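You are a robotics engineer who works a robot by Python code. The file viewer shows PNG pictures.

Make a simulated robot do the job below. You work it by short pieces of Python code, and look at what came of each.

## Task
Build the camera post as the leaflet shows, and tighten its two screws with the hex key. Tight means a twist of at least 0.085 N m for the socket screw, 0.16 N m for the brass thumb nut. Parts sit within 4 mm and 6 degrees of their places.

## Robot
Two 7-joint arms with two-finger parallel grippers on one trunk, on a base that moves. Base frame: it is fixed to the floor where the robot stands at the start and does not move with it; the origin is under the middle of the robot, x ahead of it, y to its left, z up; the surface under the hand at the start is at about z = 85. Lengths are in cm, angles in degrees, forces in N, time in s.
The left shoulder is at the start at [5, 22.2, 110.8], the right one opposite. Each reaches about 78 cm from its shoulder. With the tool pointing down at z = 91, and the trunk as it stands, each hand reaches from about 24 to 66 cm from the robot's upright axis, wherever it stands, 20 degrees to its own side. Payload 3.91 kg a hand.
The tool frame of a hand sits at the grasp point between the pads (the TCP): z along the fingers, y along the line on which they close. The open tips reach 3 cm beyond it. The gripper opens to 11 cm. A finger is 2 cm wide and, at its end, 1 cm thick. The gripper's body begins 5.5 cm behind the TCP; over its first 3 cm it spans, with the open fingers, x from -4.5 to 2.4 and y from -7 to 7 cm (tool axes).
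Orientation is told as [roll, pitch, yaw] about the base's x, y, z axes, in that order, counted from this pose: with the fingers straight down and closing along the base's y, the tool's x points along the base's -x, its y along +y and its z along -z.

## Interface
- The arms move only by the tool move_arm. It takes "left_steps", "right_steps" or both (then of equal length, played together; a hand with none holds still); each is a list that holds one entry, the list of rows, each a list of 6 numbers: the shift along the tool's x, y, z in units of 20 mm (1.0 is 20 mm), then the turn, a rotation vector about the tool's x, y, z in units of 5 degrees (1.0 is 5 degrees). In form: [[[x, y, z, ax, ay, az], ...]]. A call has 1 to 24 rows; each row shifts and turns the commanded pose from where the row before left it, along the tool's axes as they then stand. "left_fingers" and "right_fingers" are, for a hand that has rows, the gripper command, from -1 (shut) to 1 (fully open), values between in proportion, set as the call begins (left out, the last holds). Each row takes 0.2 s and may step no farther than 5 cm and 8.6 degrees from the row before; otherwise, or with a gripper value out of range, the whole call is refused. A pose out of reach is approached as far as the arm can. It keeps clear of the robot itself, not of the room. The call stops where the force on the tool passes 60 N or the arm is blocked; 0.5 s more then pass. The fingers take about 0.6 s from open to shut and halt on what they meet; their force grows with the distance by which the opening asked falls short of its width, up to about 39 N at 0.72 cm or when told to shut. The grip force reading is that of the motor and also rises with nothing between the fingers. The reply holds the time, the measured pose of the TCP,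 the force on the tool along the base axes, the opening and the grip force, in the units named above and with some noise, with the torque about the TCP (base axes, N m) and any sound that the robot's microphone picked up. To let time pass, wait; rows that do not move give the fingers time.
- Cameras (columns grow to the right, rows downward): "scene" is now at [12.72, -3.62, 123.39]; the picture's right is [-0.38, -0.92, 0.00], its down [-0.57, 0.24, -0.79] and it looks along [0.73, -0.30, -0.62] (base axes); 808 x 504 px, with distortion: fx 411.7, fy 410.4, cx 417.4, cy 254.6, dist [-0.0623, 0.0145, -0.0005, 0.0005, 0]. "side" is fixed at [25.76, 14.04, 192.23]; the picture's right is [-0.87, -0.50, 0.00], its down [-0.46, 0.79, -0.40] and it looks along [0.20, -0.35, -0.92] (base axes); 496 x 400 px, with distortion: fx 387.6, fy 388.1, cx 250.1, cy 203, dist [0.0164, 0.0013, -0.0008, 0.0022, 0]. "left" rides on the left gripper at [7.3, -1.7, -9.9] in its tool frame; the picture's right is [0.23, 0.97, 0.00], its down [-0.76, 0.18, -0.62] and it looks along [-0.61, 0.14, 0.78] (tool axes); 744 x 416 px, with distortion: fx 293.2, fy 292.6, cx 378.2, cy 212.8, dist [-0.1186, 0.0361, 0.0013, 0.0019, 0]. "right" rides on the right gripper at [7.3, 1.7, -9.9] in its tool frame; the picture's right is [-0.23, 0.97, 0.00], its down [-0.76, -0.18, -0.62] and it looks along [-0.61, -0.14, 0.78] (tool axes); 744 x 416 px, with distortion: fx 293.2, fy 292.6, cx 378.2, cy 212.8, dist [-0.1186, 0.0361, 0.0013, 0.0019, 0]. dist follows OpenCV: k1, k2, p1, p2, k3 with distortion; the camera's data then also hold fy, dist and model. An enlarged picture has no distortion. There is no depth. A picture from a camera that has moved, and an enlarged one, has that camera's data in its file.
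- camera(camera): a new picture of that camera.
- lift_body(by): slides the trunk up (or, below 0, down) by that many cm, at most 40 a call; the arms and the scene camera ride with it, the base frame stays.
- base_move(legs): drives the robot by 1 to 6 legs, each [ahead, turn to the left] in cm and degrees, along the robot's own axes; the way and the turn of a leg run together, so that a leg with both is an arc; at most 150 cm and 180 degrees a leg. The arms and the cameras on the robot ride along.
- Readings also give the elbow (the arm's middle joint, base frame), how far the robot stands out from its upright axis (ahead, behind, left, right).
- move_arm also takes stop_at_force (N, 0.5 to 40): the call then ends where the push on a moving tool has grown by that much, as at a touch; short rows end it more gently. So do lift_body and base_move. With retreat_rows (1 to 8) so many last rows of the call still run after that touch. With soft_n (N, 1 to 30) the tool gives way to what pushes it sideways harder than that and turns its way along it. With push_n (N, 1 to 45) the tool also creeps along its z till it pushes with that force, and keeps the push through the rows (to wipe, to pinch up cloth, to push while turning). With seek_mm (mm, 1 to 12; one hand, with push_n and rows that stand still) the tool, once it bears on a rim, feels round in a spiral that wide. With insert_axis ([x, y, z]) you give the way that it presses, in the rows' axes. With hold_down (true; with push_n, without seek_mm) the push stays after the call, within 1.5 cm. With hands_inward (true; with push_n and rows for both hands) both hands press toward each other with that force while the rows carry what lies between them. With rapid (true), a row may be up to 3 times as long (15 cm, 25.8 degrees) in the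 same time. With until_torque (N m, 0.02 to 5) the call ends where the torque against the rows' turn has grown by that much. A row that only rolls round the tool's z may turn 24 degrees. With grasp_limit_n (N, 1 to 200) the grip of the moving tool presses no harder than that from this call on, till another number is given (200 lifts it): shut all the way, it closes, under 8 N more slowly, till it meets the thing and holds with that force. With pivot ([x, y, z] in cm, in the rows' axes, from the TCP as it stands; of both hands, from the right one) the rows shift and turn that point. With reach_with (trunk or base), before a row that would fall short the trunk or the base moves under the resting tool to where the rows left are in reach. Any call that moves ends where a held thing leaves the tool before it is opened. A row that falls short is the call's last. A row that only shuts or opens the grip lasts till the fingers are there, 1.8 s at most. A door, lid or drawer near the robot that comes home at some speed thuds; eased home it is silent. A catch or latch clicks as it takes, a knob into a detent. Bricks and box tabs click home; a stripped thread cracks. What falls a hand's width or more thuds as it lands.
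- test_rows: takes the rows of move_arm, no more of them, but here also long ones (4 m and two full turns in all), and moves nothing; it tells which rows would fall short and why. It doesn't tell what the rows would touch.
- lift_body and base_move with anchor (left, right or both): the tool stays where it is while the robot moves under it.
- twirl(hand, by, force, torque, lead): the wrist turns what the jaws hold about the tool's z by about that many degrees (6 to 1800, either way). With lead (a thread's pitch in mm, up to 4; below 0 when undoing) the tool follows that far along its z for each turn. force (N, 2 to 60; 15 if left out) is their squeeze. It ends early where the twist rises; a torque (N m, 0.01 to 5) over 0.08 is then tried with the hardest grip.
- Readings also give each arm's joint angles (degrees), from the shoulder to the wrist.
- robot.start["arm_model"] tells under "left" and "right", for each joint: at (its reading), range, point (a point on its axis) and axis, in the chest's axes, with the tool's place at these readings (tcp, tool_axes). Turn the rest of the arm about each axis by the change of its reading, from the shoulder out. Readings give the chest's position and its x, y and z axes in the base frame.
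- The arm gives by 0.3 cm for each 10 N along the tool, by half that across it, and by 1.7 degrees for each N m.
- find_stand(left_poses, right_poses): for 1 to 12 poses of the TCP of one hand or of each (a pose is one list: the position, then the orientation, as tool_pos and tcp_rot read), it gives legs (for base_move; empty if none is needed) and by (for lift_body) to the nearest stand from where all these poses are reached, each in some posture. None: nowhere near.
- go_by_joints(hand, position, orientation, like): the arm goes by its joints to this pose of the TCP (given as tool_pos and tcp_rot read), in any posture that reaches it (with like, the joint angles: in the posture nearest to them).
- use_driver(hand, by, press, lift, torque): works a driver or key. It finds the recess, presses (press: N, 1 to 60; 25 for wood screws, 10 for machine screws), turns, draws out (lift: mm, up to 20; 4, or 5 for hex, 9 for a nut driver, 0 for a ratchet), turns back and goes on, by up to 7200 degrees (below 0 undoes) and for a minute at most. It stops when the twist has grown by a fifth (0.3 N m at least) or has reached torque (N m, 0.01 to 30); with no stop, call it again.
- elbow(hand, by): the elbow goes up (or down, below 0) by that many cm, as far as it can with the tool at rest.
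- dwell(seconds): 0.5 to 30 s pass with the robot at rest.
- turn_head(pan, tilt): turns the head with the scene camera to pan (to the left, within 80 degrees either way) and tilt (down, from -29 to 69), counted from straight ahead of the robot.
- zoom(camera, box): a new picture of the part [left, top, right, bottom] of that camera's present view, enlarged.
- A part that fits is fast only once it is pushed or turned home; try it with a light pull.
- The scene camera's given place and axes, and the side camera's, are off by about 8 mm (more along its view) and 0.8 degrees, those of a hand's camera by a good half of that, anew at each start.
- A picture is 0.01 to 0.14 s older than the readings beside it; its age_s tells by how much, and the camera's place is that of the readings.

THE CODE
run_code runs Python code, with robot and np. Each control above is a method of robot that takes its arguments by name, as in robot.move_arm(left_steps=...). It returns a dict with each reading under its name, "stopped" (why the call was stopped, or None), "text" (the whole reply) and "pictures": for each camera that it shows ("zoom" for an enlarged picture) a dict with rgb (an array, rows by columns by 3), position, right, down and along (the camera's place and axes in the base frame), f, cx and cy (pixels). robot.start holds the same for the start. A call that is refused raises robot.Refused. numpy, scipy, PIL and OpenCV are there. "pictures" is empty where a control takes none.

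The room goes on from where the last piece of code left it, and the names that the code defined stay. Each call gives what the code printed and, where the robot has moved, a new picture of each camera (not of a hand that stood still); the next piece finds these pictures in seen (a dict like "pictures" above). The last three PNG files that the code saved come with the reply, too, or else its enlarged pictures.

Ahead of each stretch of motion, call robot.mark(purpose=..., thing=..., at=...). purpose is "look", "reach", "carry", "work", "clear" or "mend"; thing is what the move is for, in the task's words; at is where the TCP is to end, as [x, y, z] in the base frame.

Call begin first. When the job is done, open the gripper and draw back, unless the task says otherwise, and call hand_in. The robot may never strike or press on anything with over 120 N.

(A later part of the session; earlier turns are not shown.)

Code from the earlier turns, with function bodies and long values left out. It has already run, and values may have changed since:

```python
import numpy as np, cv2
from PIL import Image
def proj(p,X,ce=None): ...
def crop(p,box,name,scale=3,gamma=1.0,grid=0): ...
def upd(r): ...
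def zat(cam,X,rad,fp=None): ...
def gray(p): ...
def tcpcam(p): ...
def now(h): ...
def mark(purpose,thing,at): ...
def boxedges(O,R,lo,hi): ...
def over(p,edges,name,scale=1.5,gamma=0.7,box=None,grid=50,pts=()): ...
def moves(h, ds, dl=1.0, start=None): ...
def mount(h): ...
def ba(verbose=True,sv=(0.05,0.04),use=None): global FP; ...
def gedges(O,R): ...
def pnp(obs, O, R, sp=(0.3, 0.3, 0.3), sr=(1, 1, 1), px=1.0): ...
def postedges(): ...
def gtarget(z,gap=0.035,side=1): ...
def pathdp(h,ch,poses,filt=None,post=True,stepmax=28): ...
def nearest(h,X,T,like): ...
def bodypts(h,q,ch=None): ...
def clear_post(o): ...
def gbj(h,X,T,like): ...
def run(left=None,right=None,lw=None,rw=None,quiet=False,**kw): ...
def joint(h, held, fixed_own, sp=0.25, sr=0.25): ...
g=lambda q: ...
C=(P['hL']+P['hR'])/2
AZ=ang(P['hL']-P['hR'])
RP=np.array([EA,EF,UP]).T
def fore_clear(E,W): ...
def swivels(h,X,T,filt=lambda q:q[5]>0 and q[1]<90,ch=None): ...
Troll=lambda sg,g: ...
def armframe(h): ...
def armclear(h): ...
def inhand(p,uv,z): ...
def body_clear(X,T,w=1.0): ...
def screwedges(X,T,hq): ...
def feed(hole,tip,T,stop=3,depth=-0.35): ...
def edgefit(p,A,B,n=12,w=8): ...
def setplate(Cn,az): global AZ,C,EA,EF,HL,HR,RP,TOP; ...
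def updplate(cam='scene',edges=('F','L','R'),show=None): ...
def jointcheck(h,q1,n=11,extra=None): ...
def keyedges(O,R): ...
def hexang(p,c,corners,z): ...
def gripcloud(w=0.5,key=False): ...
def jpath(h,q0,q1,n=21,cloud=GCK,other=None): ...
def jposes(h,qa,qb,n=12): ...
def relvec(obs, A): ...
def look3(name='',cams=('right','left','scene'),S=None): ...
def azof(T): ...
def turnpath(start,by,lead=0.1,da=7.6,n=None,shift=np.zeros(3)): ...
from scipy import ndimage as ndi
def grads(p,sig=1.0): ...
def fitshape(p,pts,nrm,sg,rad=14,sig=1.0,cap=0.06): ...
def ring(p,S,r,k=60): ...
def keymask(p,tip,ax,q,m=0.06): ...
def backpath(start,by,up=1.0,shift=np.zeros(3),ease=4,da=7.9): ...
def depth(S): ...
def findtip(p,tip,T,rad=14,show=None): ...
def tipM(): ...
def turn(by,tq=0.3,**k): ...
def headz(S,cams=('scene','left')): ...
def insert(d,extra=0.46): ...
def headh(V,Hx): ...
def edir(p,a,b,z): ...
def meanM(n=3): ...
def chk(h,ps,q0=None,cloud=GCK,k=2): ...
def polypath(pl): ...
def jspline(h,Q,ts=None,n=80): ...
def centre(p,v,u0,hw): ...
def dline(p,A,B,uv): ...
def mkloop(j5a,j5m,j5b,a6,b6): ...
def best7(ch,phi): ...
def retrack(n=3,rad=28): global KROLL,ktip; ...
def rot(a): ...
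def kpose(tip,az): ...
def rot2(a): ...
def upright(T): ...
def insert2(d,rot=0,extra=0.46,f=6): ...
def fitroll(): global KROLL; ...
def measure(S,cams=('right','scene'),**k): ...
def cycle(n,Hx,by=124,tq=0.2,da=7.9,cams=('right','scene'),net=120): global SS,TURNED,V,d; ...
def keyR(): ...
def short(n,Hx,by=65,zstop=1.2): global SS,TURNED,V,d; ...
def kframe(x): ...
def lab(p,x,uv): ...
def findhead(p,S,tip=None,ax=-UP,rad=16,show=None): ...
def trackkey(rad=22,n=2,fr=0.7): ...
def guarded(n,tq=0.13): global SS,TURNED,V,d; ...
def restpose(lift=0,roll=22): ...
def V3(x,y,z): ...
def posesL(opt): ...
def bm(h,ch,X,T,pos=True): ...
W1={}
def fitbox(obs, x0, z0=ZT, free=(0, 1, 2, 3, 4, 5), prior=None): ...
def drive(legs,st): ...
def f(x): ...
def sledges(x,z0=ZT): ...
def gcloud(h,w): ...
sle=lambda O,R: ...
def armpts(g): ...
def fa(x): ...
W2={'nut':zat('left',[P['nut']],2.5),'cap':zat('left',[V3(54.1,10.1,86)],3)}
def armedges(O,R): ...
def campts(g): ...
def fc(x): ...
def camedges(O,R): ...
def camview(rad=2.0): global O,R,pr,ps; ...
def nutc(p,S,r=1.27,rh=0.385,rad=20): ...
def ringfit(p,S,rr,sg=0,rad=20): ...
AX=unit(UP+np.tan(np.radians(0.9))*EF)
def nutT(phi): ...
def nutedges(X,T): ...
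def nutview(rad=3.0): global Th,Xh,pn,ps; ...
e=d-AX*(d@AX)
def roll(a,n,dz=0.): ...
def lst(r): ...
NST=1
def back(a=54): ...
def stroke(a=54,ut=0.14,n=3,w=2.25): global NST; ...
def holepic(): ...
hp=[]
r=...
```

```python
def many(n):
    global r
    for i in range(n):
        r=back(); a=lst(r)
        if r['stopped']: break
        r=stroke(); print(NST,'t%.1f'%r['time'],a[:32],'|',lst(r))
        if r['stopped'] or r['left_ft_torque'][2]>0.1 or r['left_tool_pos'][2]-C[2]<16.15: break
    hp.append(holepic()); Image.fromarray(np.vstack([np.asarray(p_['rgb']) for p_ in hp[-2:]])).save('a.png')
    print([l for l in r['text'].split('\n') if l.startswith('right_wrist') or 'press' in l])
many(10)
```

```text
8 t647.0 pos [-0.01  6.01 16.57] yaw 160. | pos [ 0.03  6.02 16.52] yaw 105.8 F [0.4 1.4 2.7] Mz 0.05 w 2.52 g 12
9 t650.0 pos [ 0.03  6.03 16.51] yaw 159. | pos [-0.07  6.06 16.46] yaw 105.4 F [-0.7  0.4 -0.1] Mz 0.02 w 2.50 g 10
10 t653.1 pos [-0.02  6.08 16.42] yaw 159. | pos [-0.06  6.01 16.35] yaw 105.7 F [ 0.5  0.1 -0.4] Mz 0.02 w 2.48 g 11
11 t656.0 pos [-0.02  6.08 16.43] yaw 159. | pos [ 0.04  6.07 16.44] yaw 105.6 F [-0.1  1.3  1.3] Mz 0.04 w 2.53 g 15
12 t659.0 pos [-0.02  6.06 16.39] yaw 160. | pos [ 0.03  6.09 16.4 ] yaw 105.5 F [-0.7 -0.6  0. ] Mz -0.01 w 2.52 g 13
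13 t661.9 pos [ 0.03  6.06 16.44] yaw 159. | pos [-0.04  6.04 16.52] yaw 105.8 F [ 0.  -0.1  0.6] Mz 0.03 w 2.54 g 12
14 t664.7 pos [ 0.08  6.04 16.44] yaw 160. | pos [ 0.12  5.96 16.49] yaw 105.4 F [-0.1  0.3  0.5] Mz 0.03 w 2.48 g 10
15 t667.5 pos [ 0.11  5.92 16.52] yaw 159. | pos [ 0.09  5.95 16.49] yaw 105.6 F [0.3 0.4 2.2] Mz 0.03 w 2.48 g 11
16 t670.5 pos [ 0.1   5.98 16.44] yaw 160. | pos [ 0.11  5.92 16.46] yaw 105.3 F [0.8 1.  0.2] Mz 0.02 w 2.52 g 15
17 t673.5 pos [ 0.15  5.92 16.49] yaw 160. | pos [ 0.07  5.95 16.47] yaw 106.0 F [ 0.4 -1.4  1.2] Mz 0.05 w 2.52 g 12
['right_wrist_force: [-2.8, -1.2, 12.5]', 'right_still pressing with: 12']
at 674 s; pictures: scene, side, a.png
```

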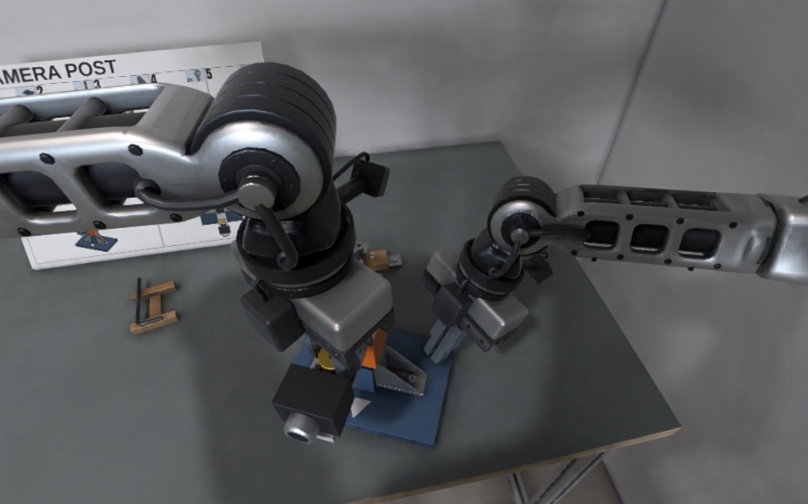

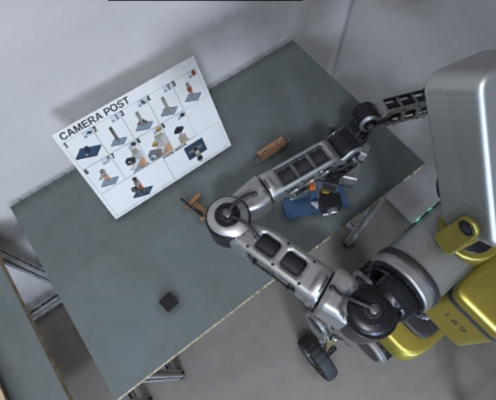

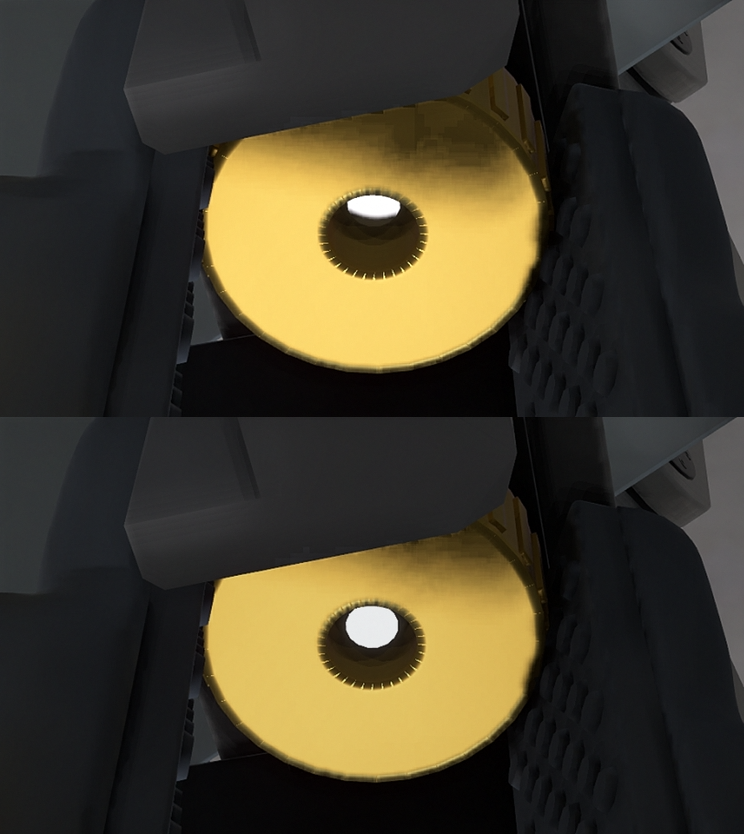

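```python
many(8); print(r['stopped'])
```

```text
18 t676.6 pos [ 0.16  6.   16.46] yaw 159. | pos [ 0.15  5.98 16.46] yaw 105.6 F [-0.7  0.5  1.5] Mz 0.05 w 2.53 g 11
19 t679.8 pos [ 0.03  6.13 16.56] yaw 159. | pos [ 0.16  6.05 16.53] yaw 105.7 F [-0.4  0.3  0.5] Mz 0.02 w 2.47 g 10
20 t682.5 pos [ 0.11  6.13 16.43] yaw 160. | pos [ 0.04  5.93 16.56] yaw 105.7 F [-0.4  1.  -0.5] Mz -0.02 w 2.49 g 11
21 t685.6 pos [ 0.05  5.94 16.54] yaw 160. | pos [-0.06  6.05 16.48] yaw 105.8 F [-0.8 -1.8  1. ] Mz -0.02 w 2.53 g 15
22 t688.4 pos [ 0.22  6.16 16.46] yaw 159. | pos [ 0.05  5.99 16.5 ] yaw 105.8 F [ 0.3 -3.2  2.3] Mz 0.01 w 2.56 g 13
23 t691.2 pos [-0.06  6.07 16.35] yaw 160. | pos [-0.05  6.09 16.44] yaw 105.7 F [ 0.1 -0.3 -0.4] Mz 0.06 w 2.51 g 12
24 t694.0 pos [-0.14  6.05 16.41] yaw 160. | pos [-0.07  6.07 16.45] yaw 105.6 F [-0.7  0.2  0.2] Mz 0.01 w 2.50 g 10
25 t697.0 pos [ 0.06  6.   16.58] yaw 159. | pos [ 0.02  6.   16.45] yaw 105.8 F [ 1.   0.3 -0.4] Mz 0.04 w 2.49 g 11
['right_wrist_force: [-2.6, -1.2, 12.1]', 'right_still pressing with: 12']
None
at 697 s; pictures: scene, side, a.png
```

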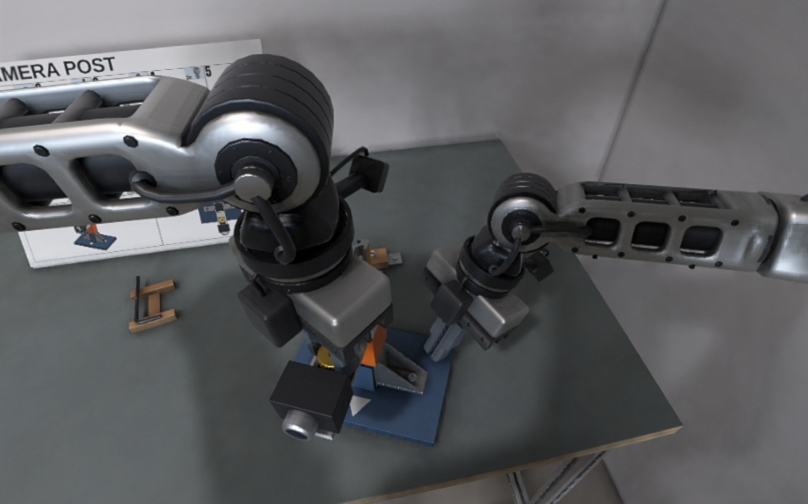

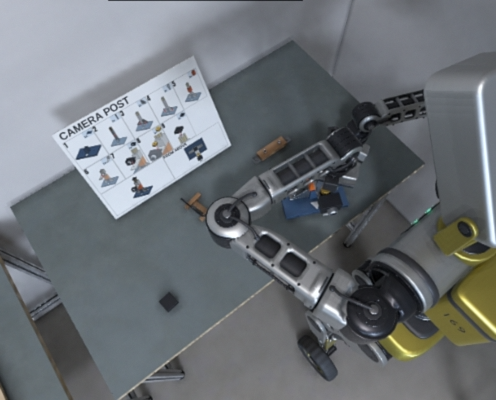

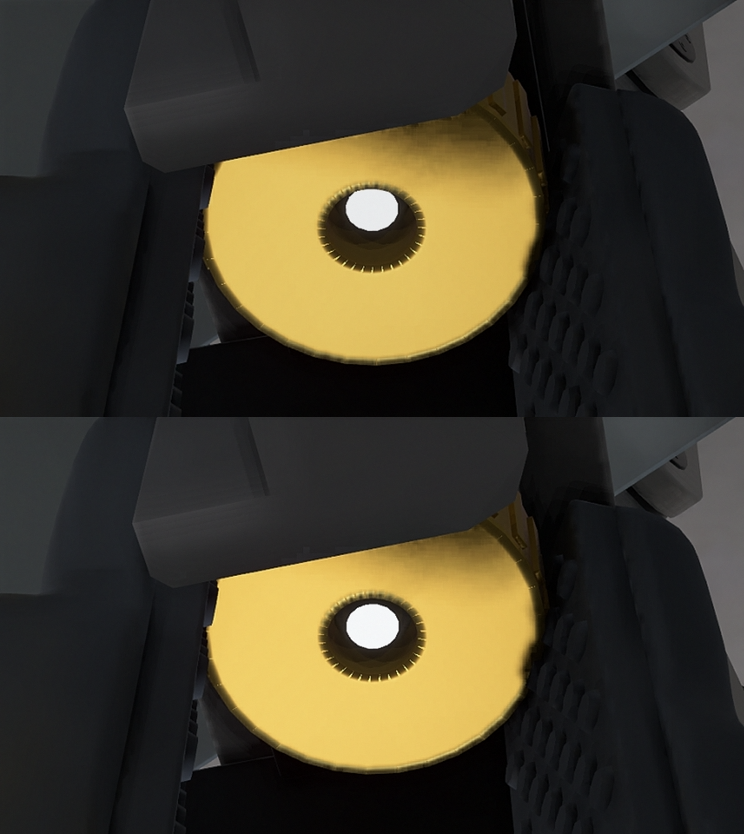

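```python
many(6); print(r['stopped'])
```

```text
26 t700.0 pos [-0.14  6.05 16.51] yaw 159. | pos [-0.04  6.07 16.66] yaw 105.9 F [ 0.4 -1.7 -0.1] Mz 0.03 w 2.51 g 15
t 702.9 stopped stopped in row 4 (left hand): the torque grew by the amount asked; the commanded pose is now the measured one
  left [30.99, -33.31, 103.05] [-0.1, 0.7, 118.1] F [0.4, -0.8, -0.3] M [-0.01, 0.02, -0.05] open 2.54 16.4 q [89.6, 19.3, -87.7, 116.7, -90.1, 91.9, 57.1]
   ["left joints allow a turn about the tool's z of: [230.0, -110.0]", 'stopped in row 4 (left hand): the torque grew by the amount asked; the commanded pose is now the measured one']
27 t702.9 pos [-0.01  6.13 16.62] yaw 160. | pos [ 0.01  6.11 16.6 ] yaw 118.1 F [-0.2 -0.9 -0.3] Mz -0.05 w 2.54 g 16
['right_wrist_force: [-2.4, -0.8, 11.9]', 'right_still pressing with: 12']
stopped in row 4 (left hand): the torque grew by the amount asked; the commanded pose is now the measured one
at 703 s; pictures: scene, left, side, a.png
```

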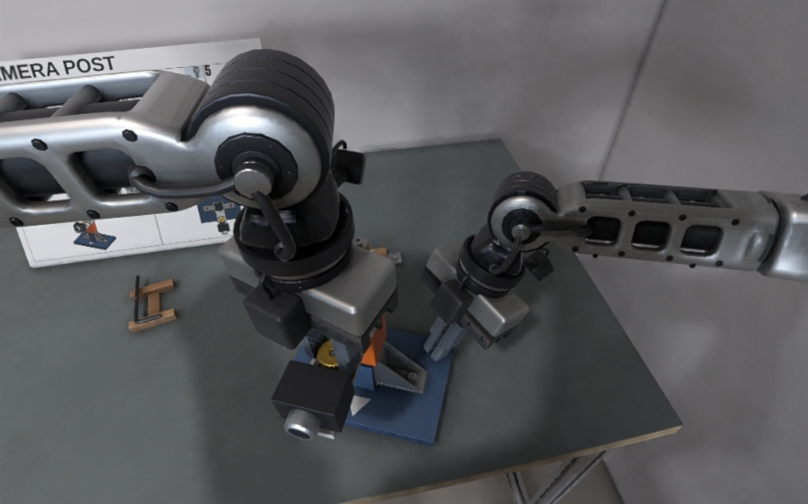

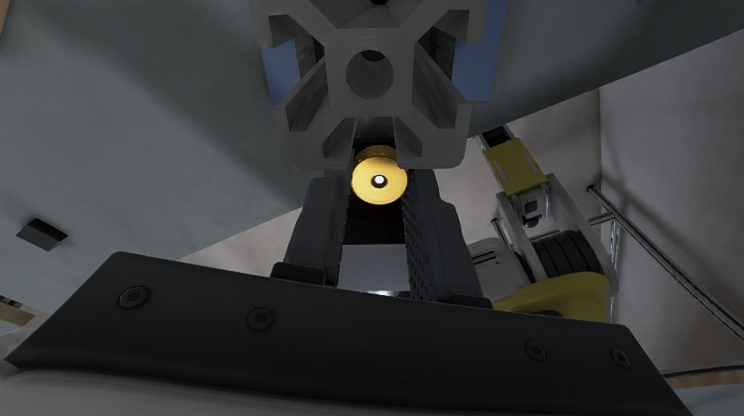

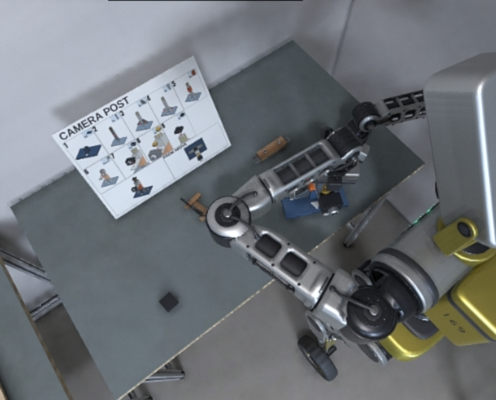

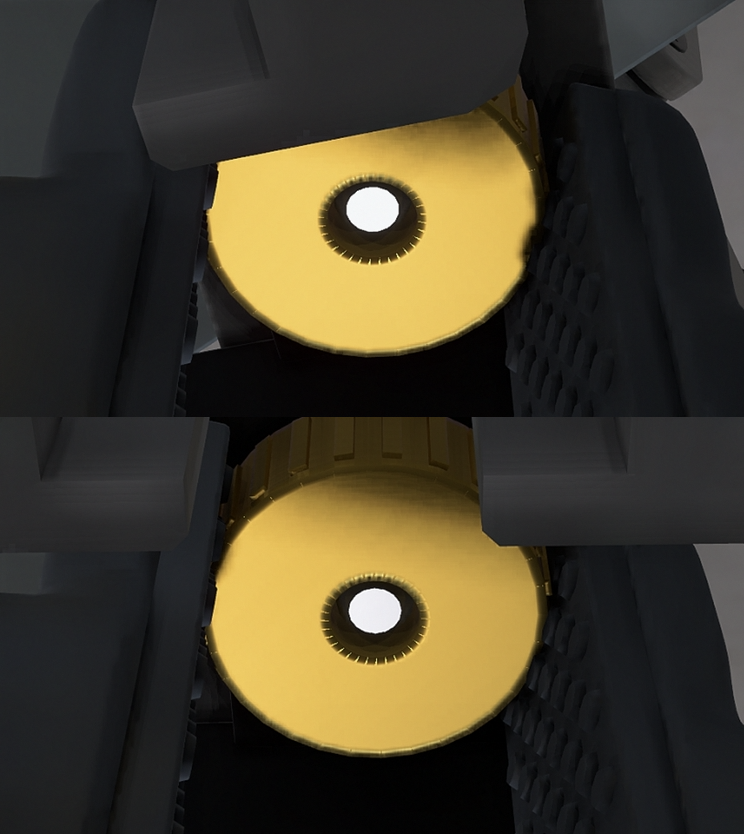

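```python
def snug(a,n,ut,w=1.95):
    r=run(left=roll(a,n),lw=w,until_torque=ut,quiet=True); print('t%.1f'%r['time'],lst(r),r['left_ft_torque'],'right',r['right_ft_torque'],r['right_wrist_force']); return r
r=run(left=[[0.]*6],lw=1.95,quiet=True); print(lst(r))
for i in range(3):
    m=r['left_ft_torque'][2]
    r=snug(4,4,max(0.1,0.28-max(m,0)))
    if r['stopped'] or r['left_ft_torque'][2]>0.22: break
```

```text
pos [ 0.05  6.12 16.59] yaw 118.2 F [ 0.3  0.1 -0.8] Mz -0.06 w 2.48 g 23
t705.1 pos [ 0.07  6.01 16.57] yaw 114.6 F [ 2.3  0.1 -0.4] Mz 0.24 w 2.48 g 24 [0.02, -0.08, 0.24] right [-0.04, 0.21, 0.02] [-2.7, -2.0, 11.8]
at 705 s; pictures: scene, left, side
```

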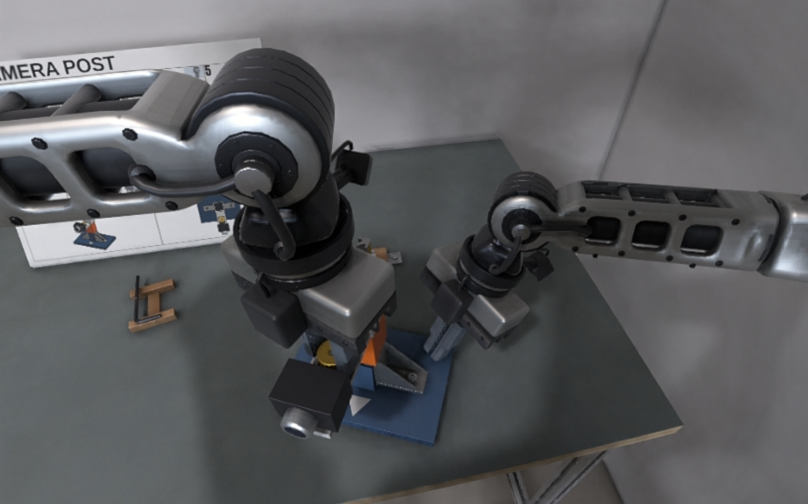

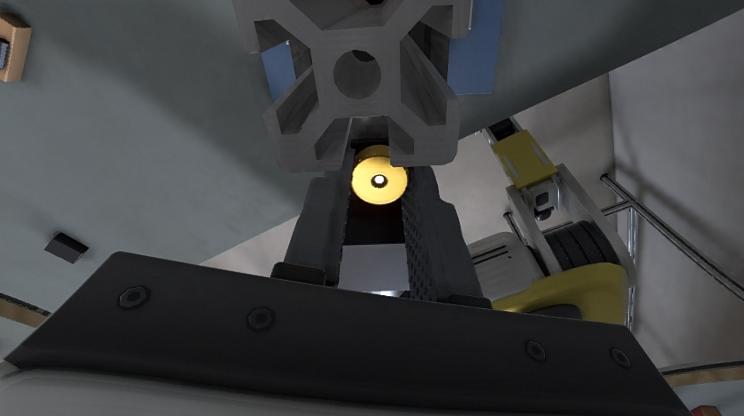

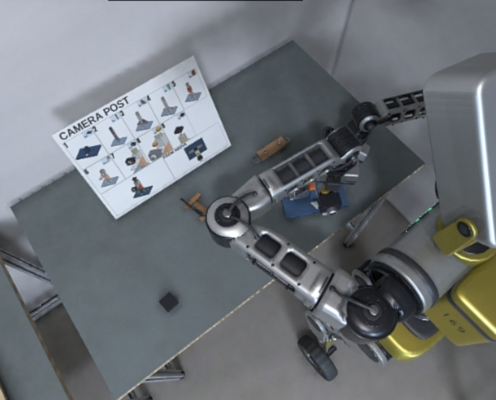

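```python
ms=[]
for i in range(3):
    r=upd(robot.dwell(seconds=0.5)); ms.append(r['left_ft_torque'][2])
print(ms,lst(r))
hp.append(holepic())
r=snug(3,3,0.13)
print([l for l in r['text'].split('\n') if 'ound' in l or 'heard' in l])
hp.append(holepic()); Image.fromarray(np.vstack([np.asarray(p_['rgb']) for p_ in hp[-2:]])).save('a.png')
```

```text
[0.25, 0.24, 0.23] pos [ 0.04  6.02 16.57] yaw 114.5 F [ 2.5 -0.6  0.1] Mz 0.23 w 2.48 g 24
t707.3 pos [ 0.06  6.03 16.57] yaw 112.3 F [ 2.8 -0.3  0.5] Mz 0.22 w 2.48 g 23 [0.03, -0.04, 0.22] right [-0.05, 0.16, 0.02] [-2.4, -1.9, 12.2]
[]
at 707 s; pictures: scene, side, a.png
```

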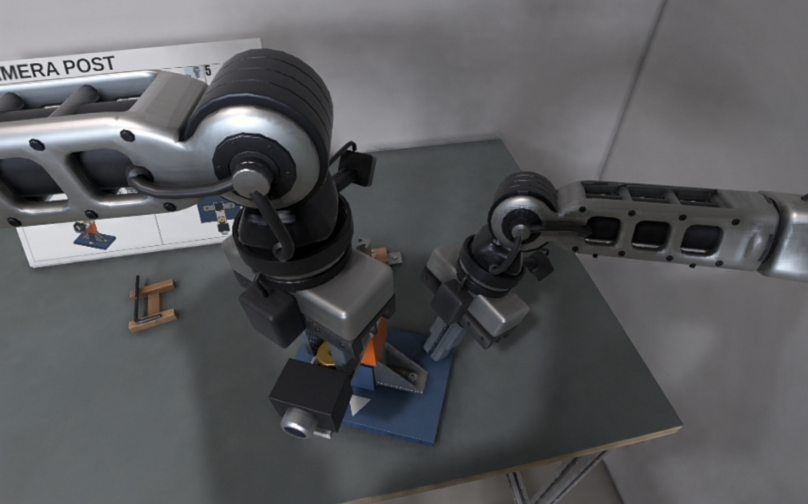

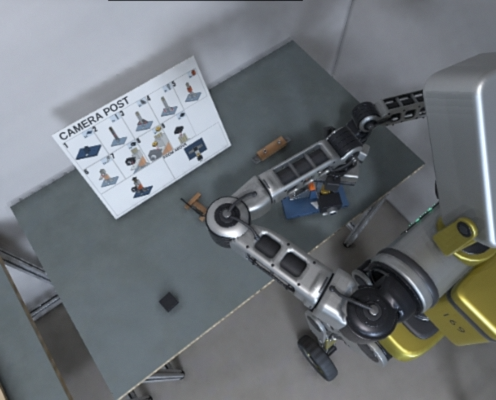

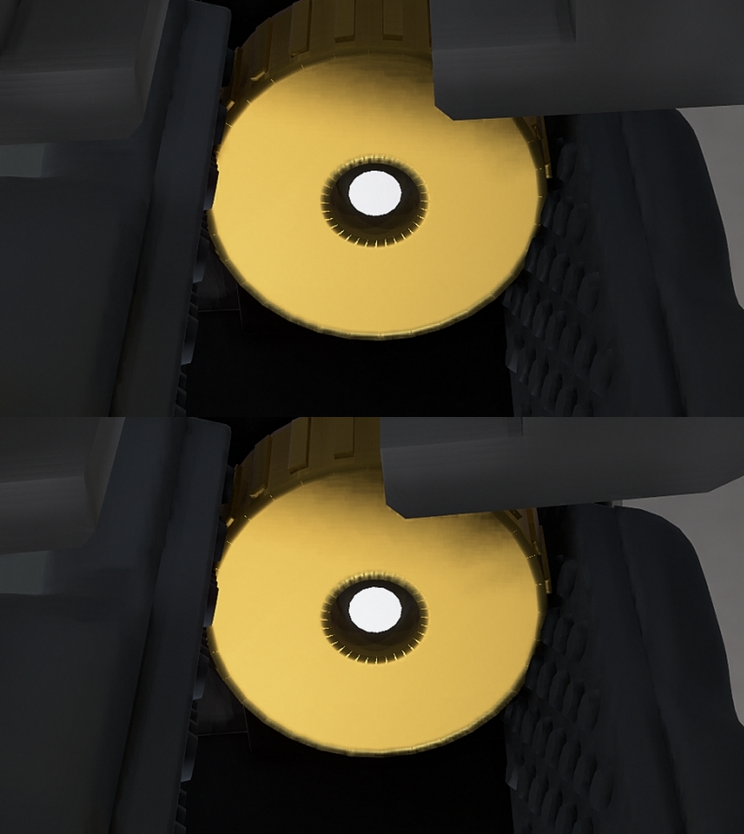

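```python
r=snug(6,4,0.12)
ms=[r['left_ft_torque'][2]]
r=upd(robot.dwell(seconds=0.5)); ms.append(r['left_ft_torque'][2]); print(ms)
print([l for l in r['text'].split('\n') if 'ound' in l or 'heard' in l])
hp.append(holepic()); Image.fromarray(np.vstack([np.asarray(p_['rgb']) for p_ in hp[-2:]])).save('a.png')
C0=C.copy(); A0=AZ
try:
    p_=zat('scene',[C+RP@[0,3,0]],8); over(p_,boxedges(C,RP,[-9.45,-6.5,-1.5],[9.45,6.5,0]),'b.png',1.8,0.7)
except Exception as e: print(e)
```

```text
t708.4 pos [ 0.03  6.04 16.58] yaw 105.8 F [ 2.1 -0.1  0.7] Mz 0.18 w 2.51 g 25 [0.03, -0.02, 0.18] right [0.0, 0.18, 0.04] [-2.2, -2.1, 13.3]
[0.18, 0.13]
[]
at 709 s; pictures: scene, left, side, a.png, b.png
```

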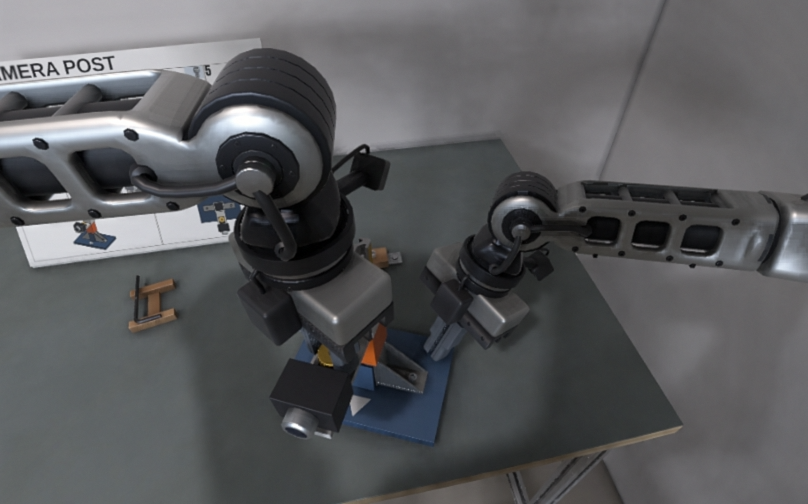

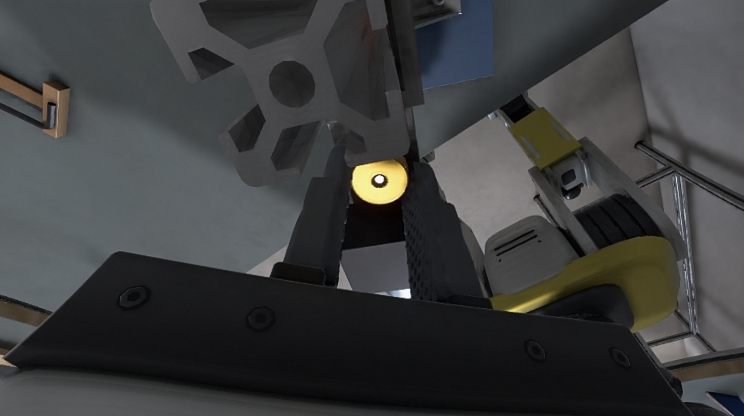

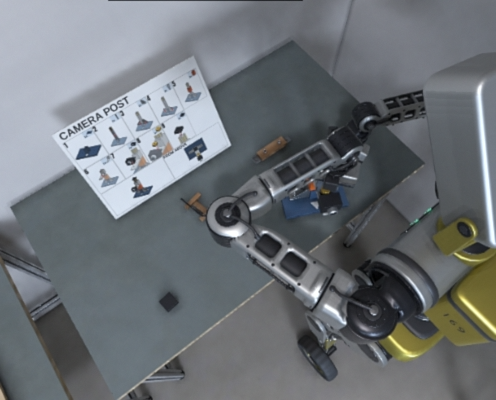

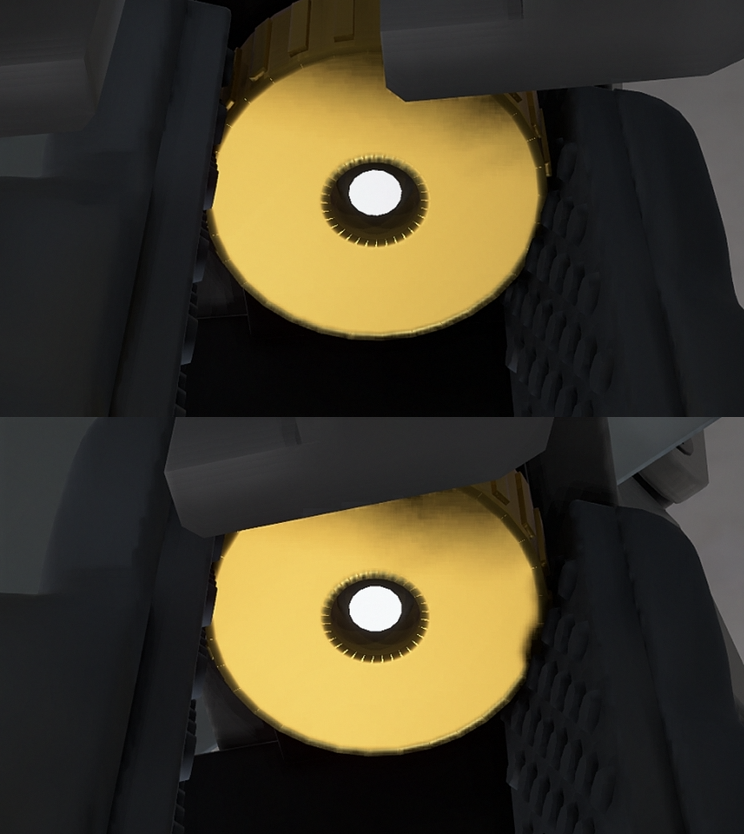

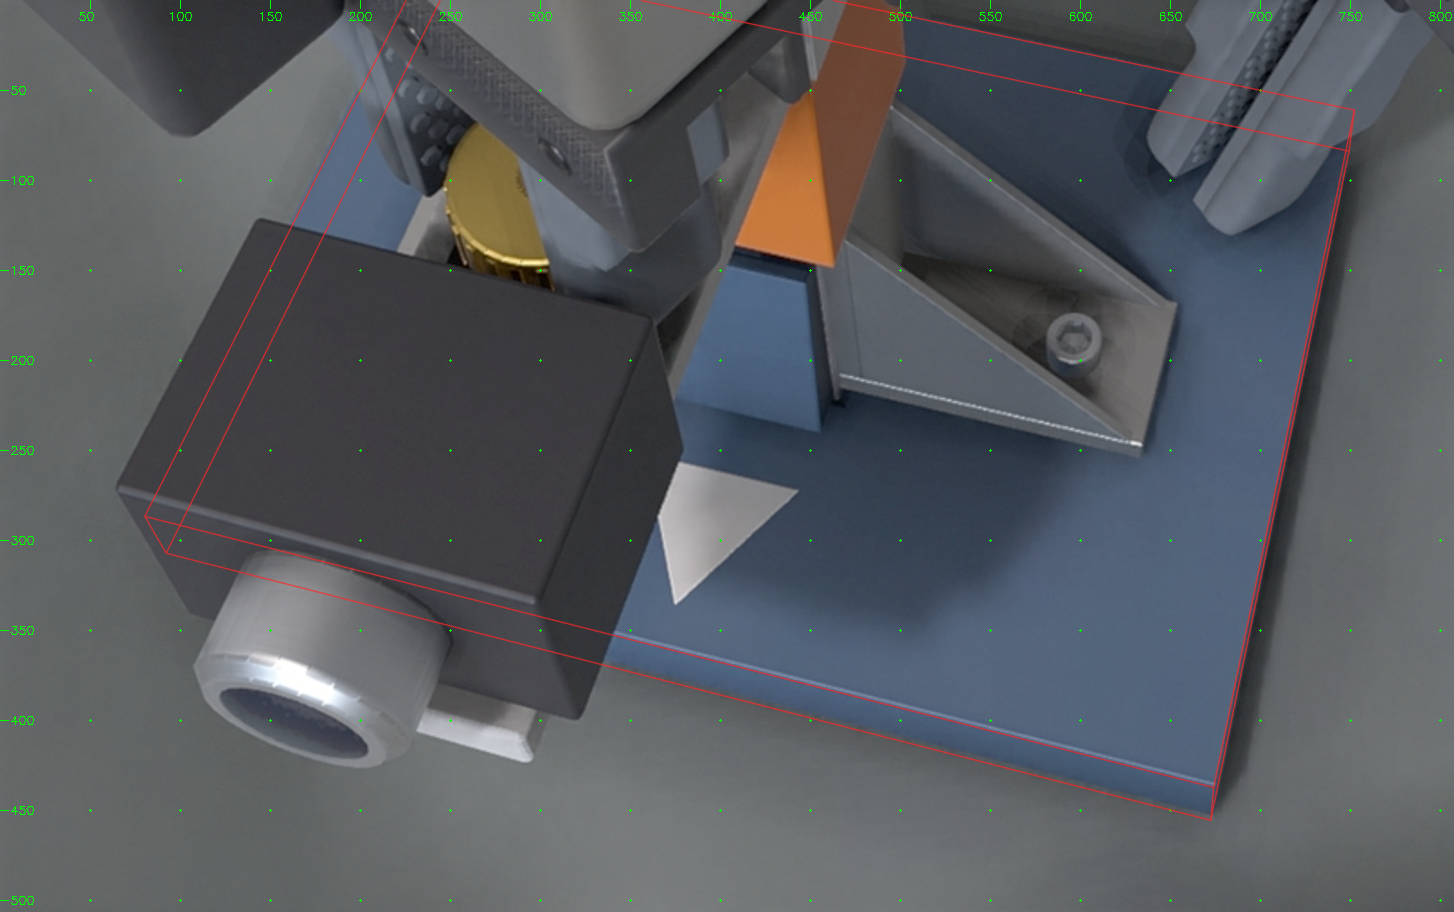

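```python
def polar(p,rr):
    X,T=tcpcam(p); N=X+T@[0.05,0,2.3]
    q,n,t=ring(p,N,0.39); o,sc=fitshape(p,q,n,np.zeros(len(q)),25,1.0,0.06)
    t=np.radians(np.arange(0,360,0.5)); out=[]
    for r_,dz in rr:
        W=N+r_*(np.cos(t)[:,None]*T[:,0]+np.sin(t)[:,None]*T[:,1])+dz*T[:,2]; uv=proj(p,W)+o
        out.append(ndi.map_coordinates(gray(p),[uv[:,1],uv[:,0]],order=1))
    return np.array(out)
rr=[(r_,0.02) for r_ in np.arange(0.34,0.44,0.005)]+[(r_,0) for r_ in np.arange(1.2,1.3,0.005)]+[(1.32,d_) for d_ in np.arange(0,0.9,0.02)]
im=[]
for p_ in hp[-4:]:
    g=polar(p_,rr); g=np.roll(g,360,axis=1); g=g-ndi.gaussian_filter1d(g,12,axis=1,mode='wrap'); im.append(np.clip(128+g/np.abs(g).mean()*25,0,255)); im.append(np.full((3,720),255))
Image.fromarray(np.vstack(im).astype(np.uint8)).resize((1800,900),Image.BICUBIC).save('a.png')
for p_,n_ in zip(hp[-2:],'bc'): crop(p_,(180,0,580,360),n_+'.png',3,0.6,20)
```

```text
at 709 s; pictures: a.png, b.png, c.png
```

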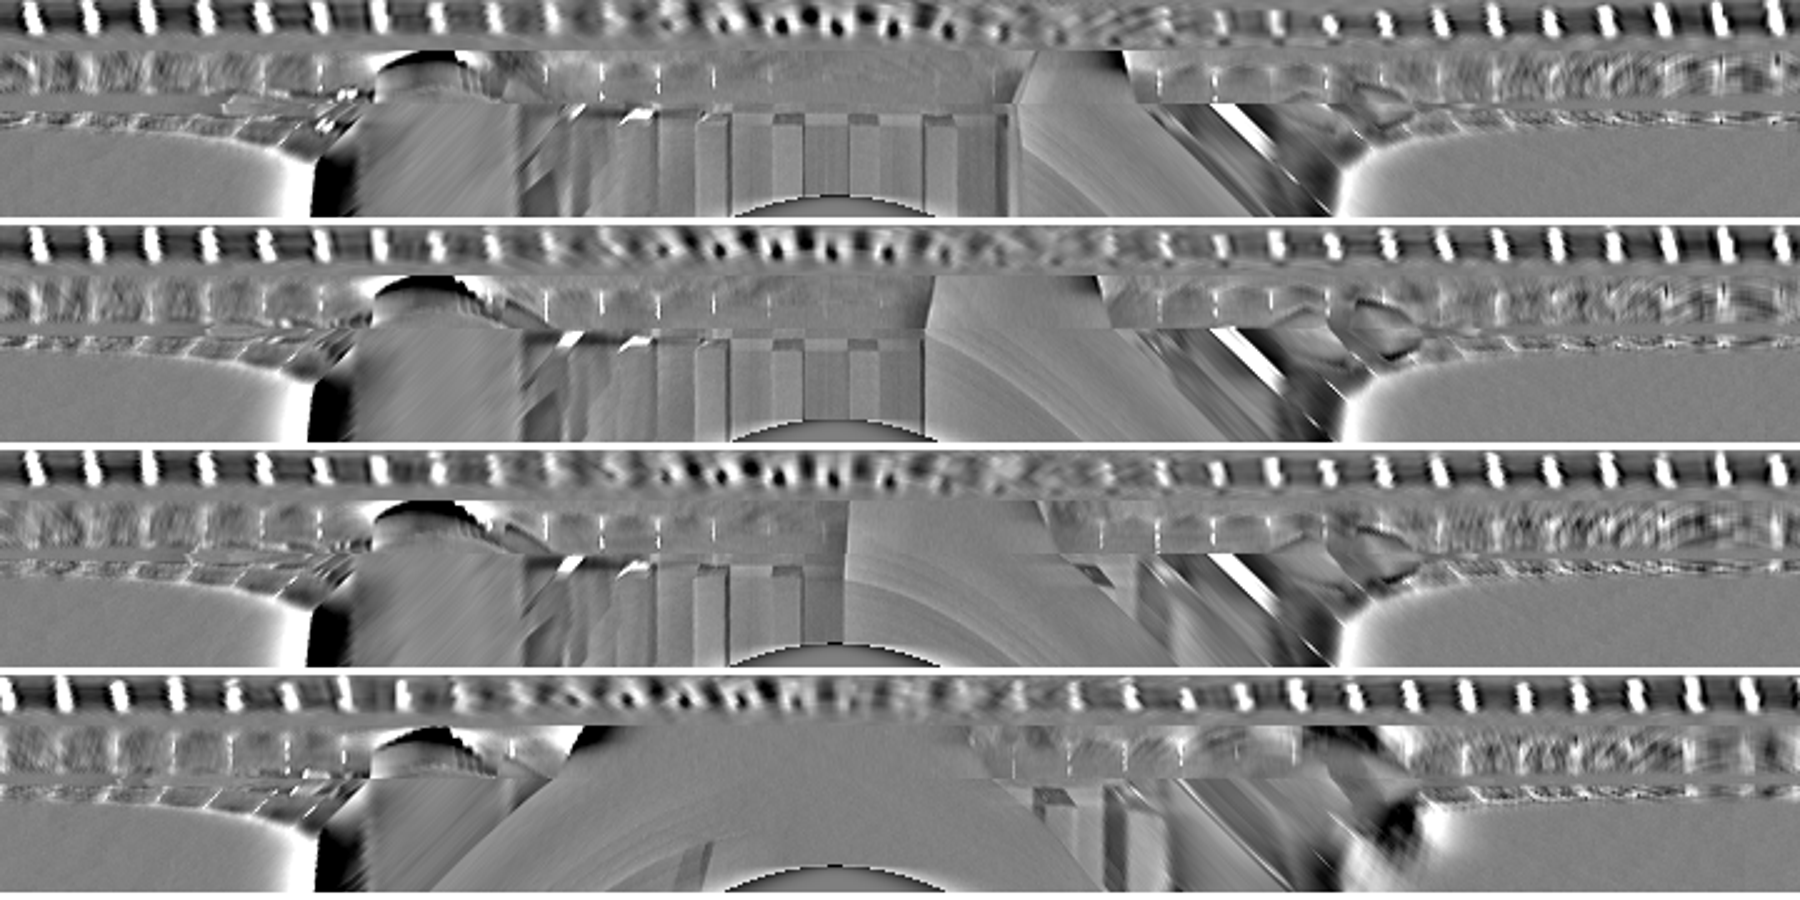

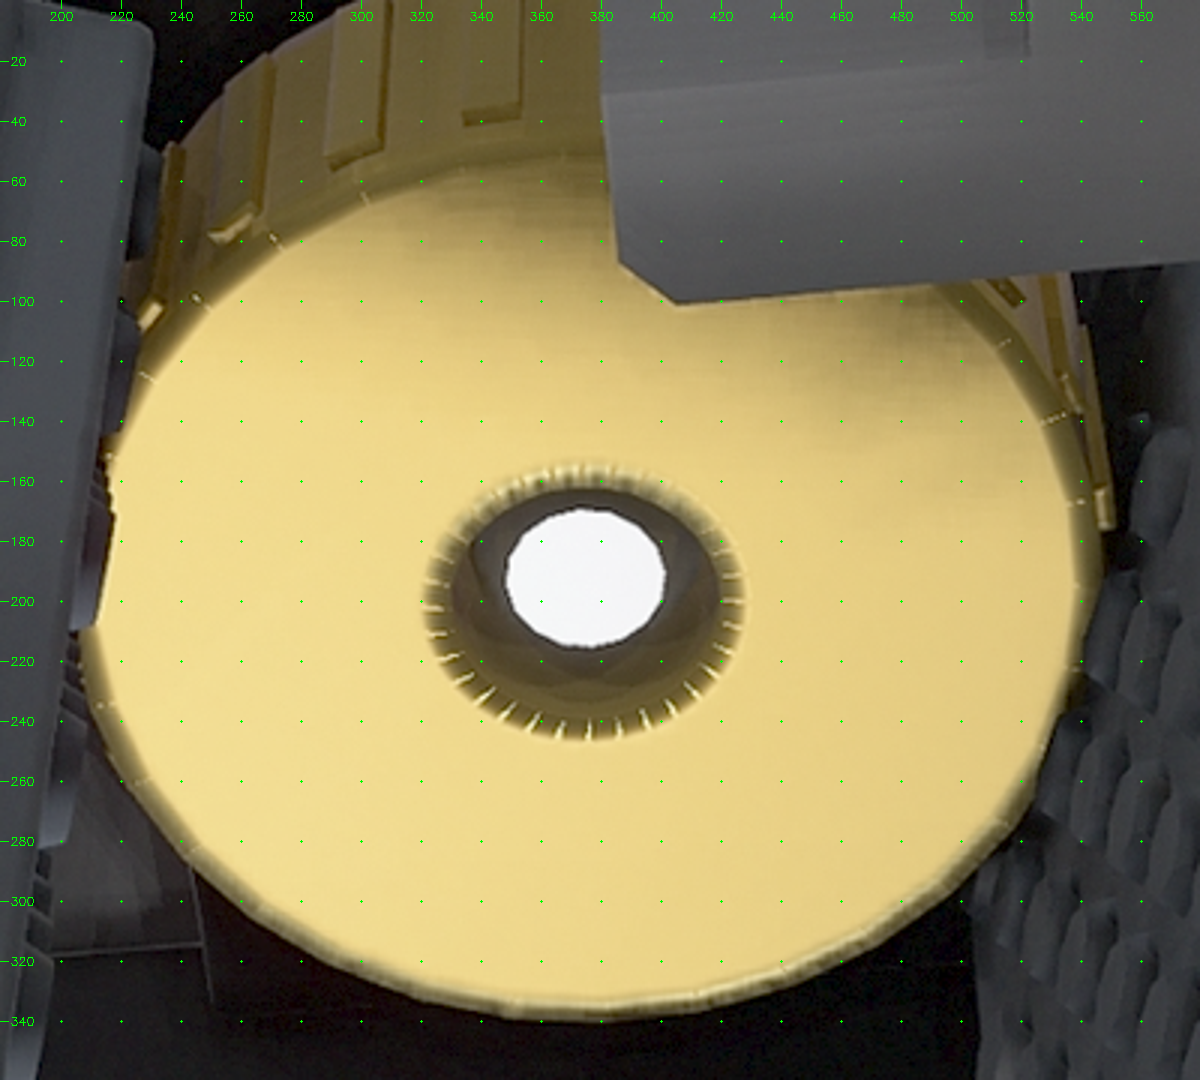

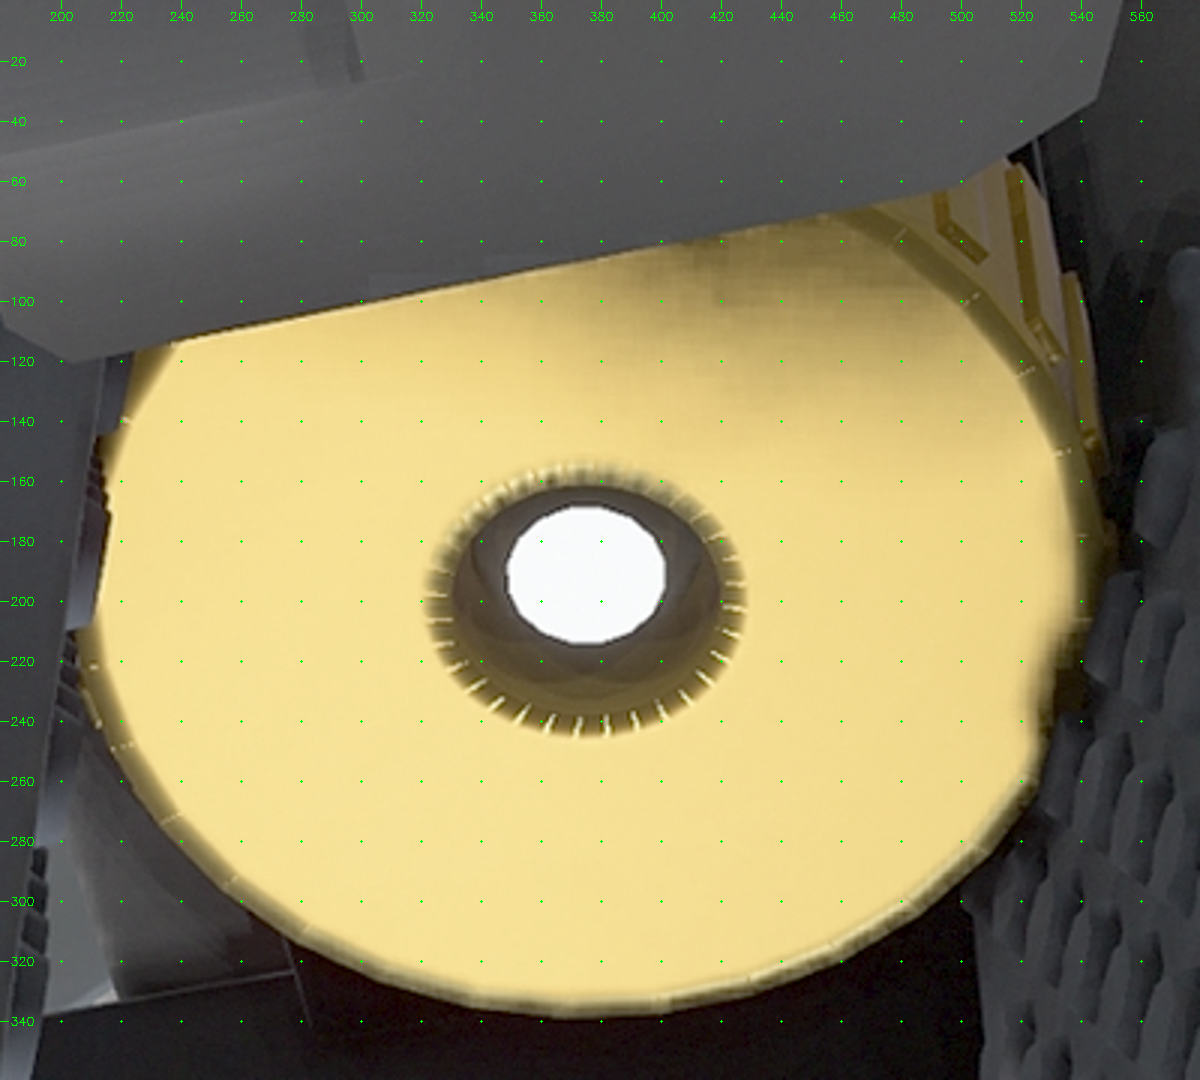

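```python
pd=zat('side',[V3(54.1,10.1,86)],3)
crop(W2['cap2'],(100,0,644,417),'a.png',2.5,0.45,25); crop(pd,(150,100,350,300),'b.png',5,0.45,25); crop(W1['cap'],(250,120,570,380),'c.png',4,0.45,25)
```

```text
at 709 s; pictures: a.png, b.png, c.png
```

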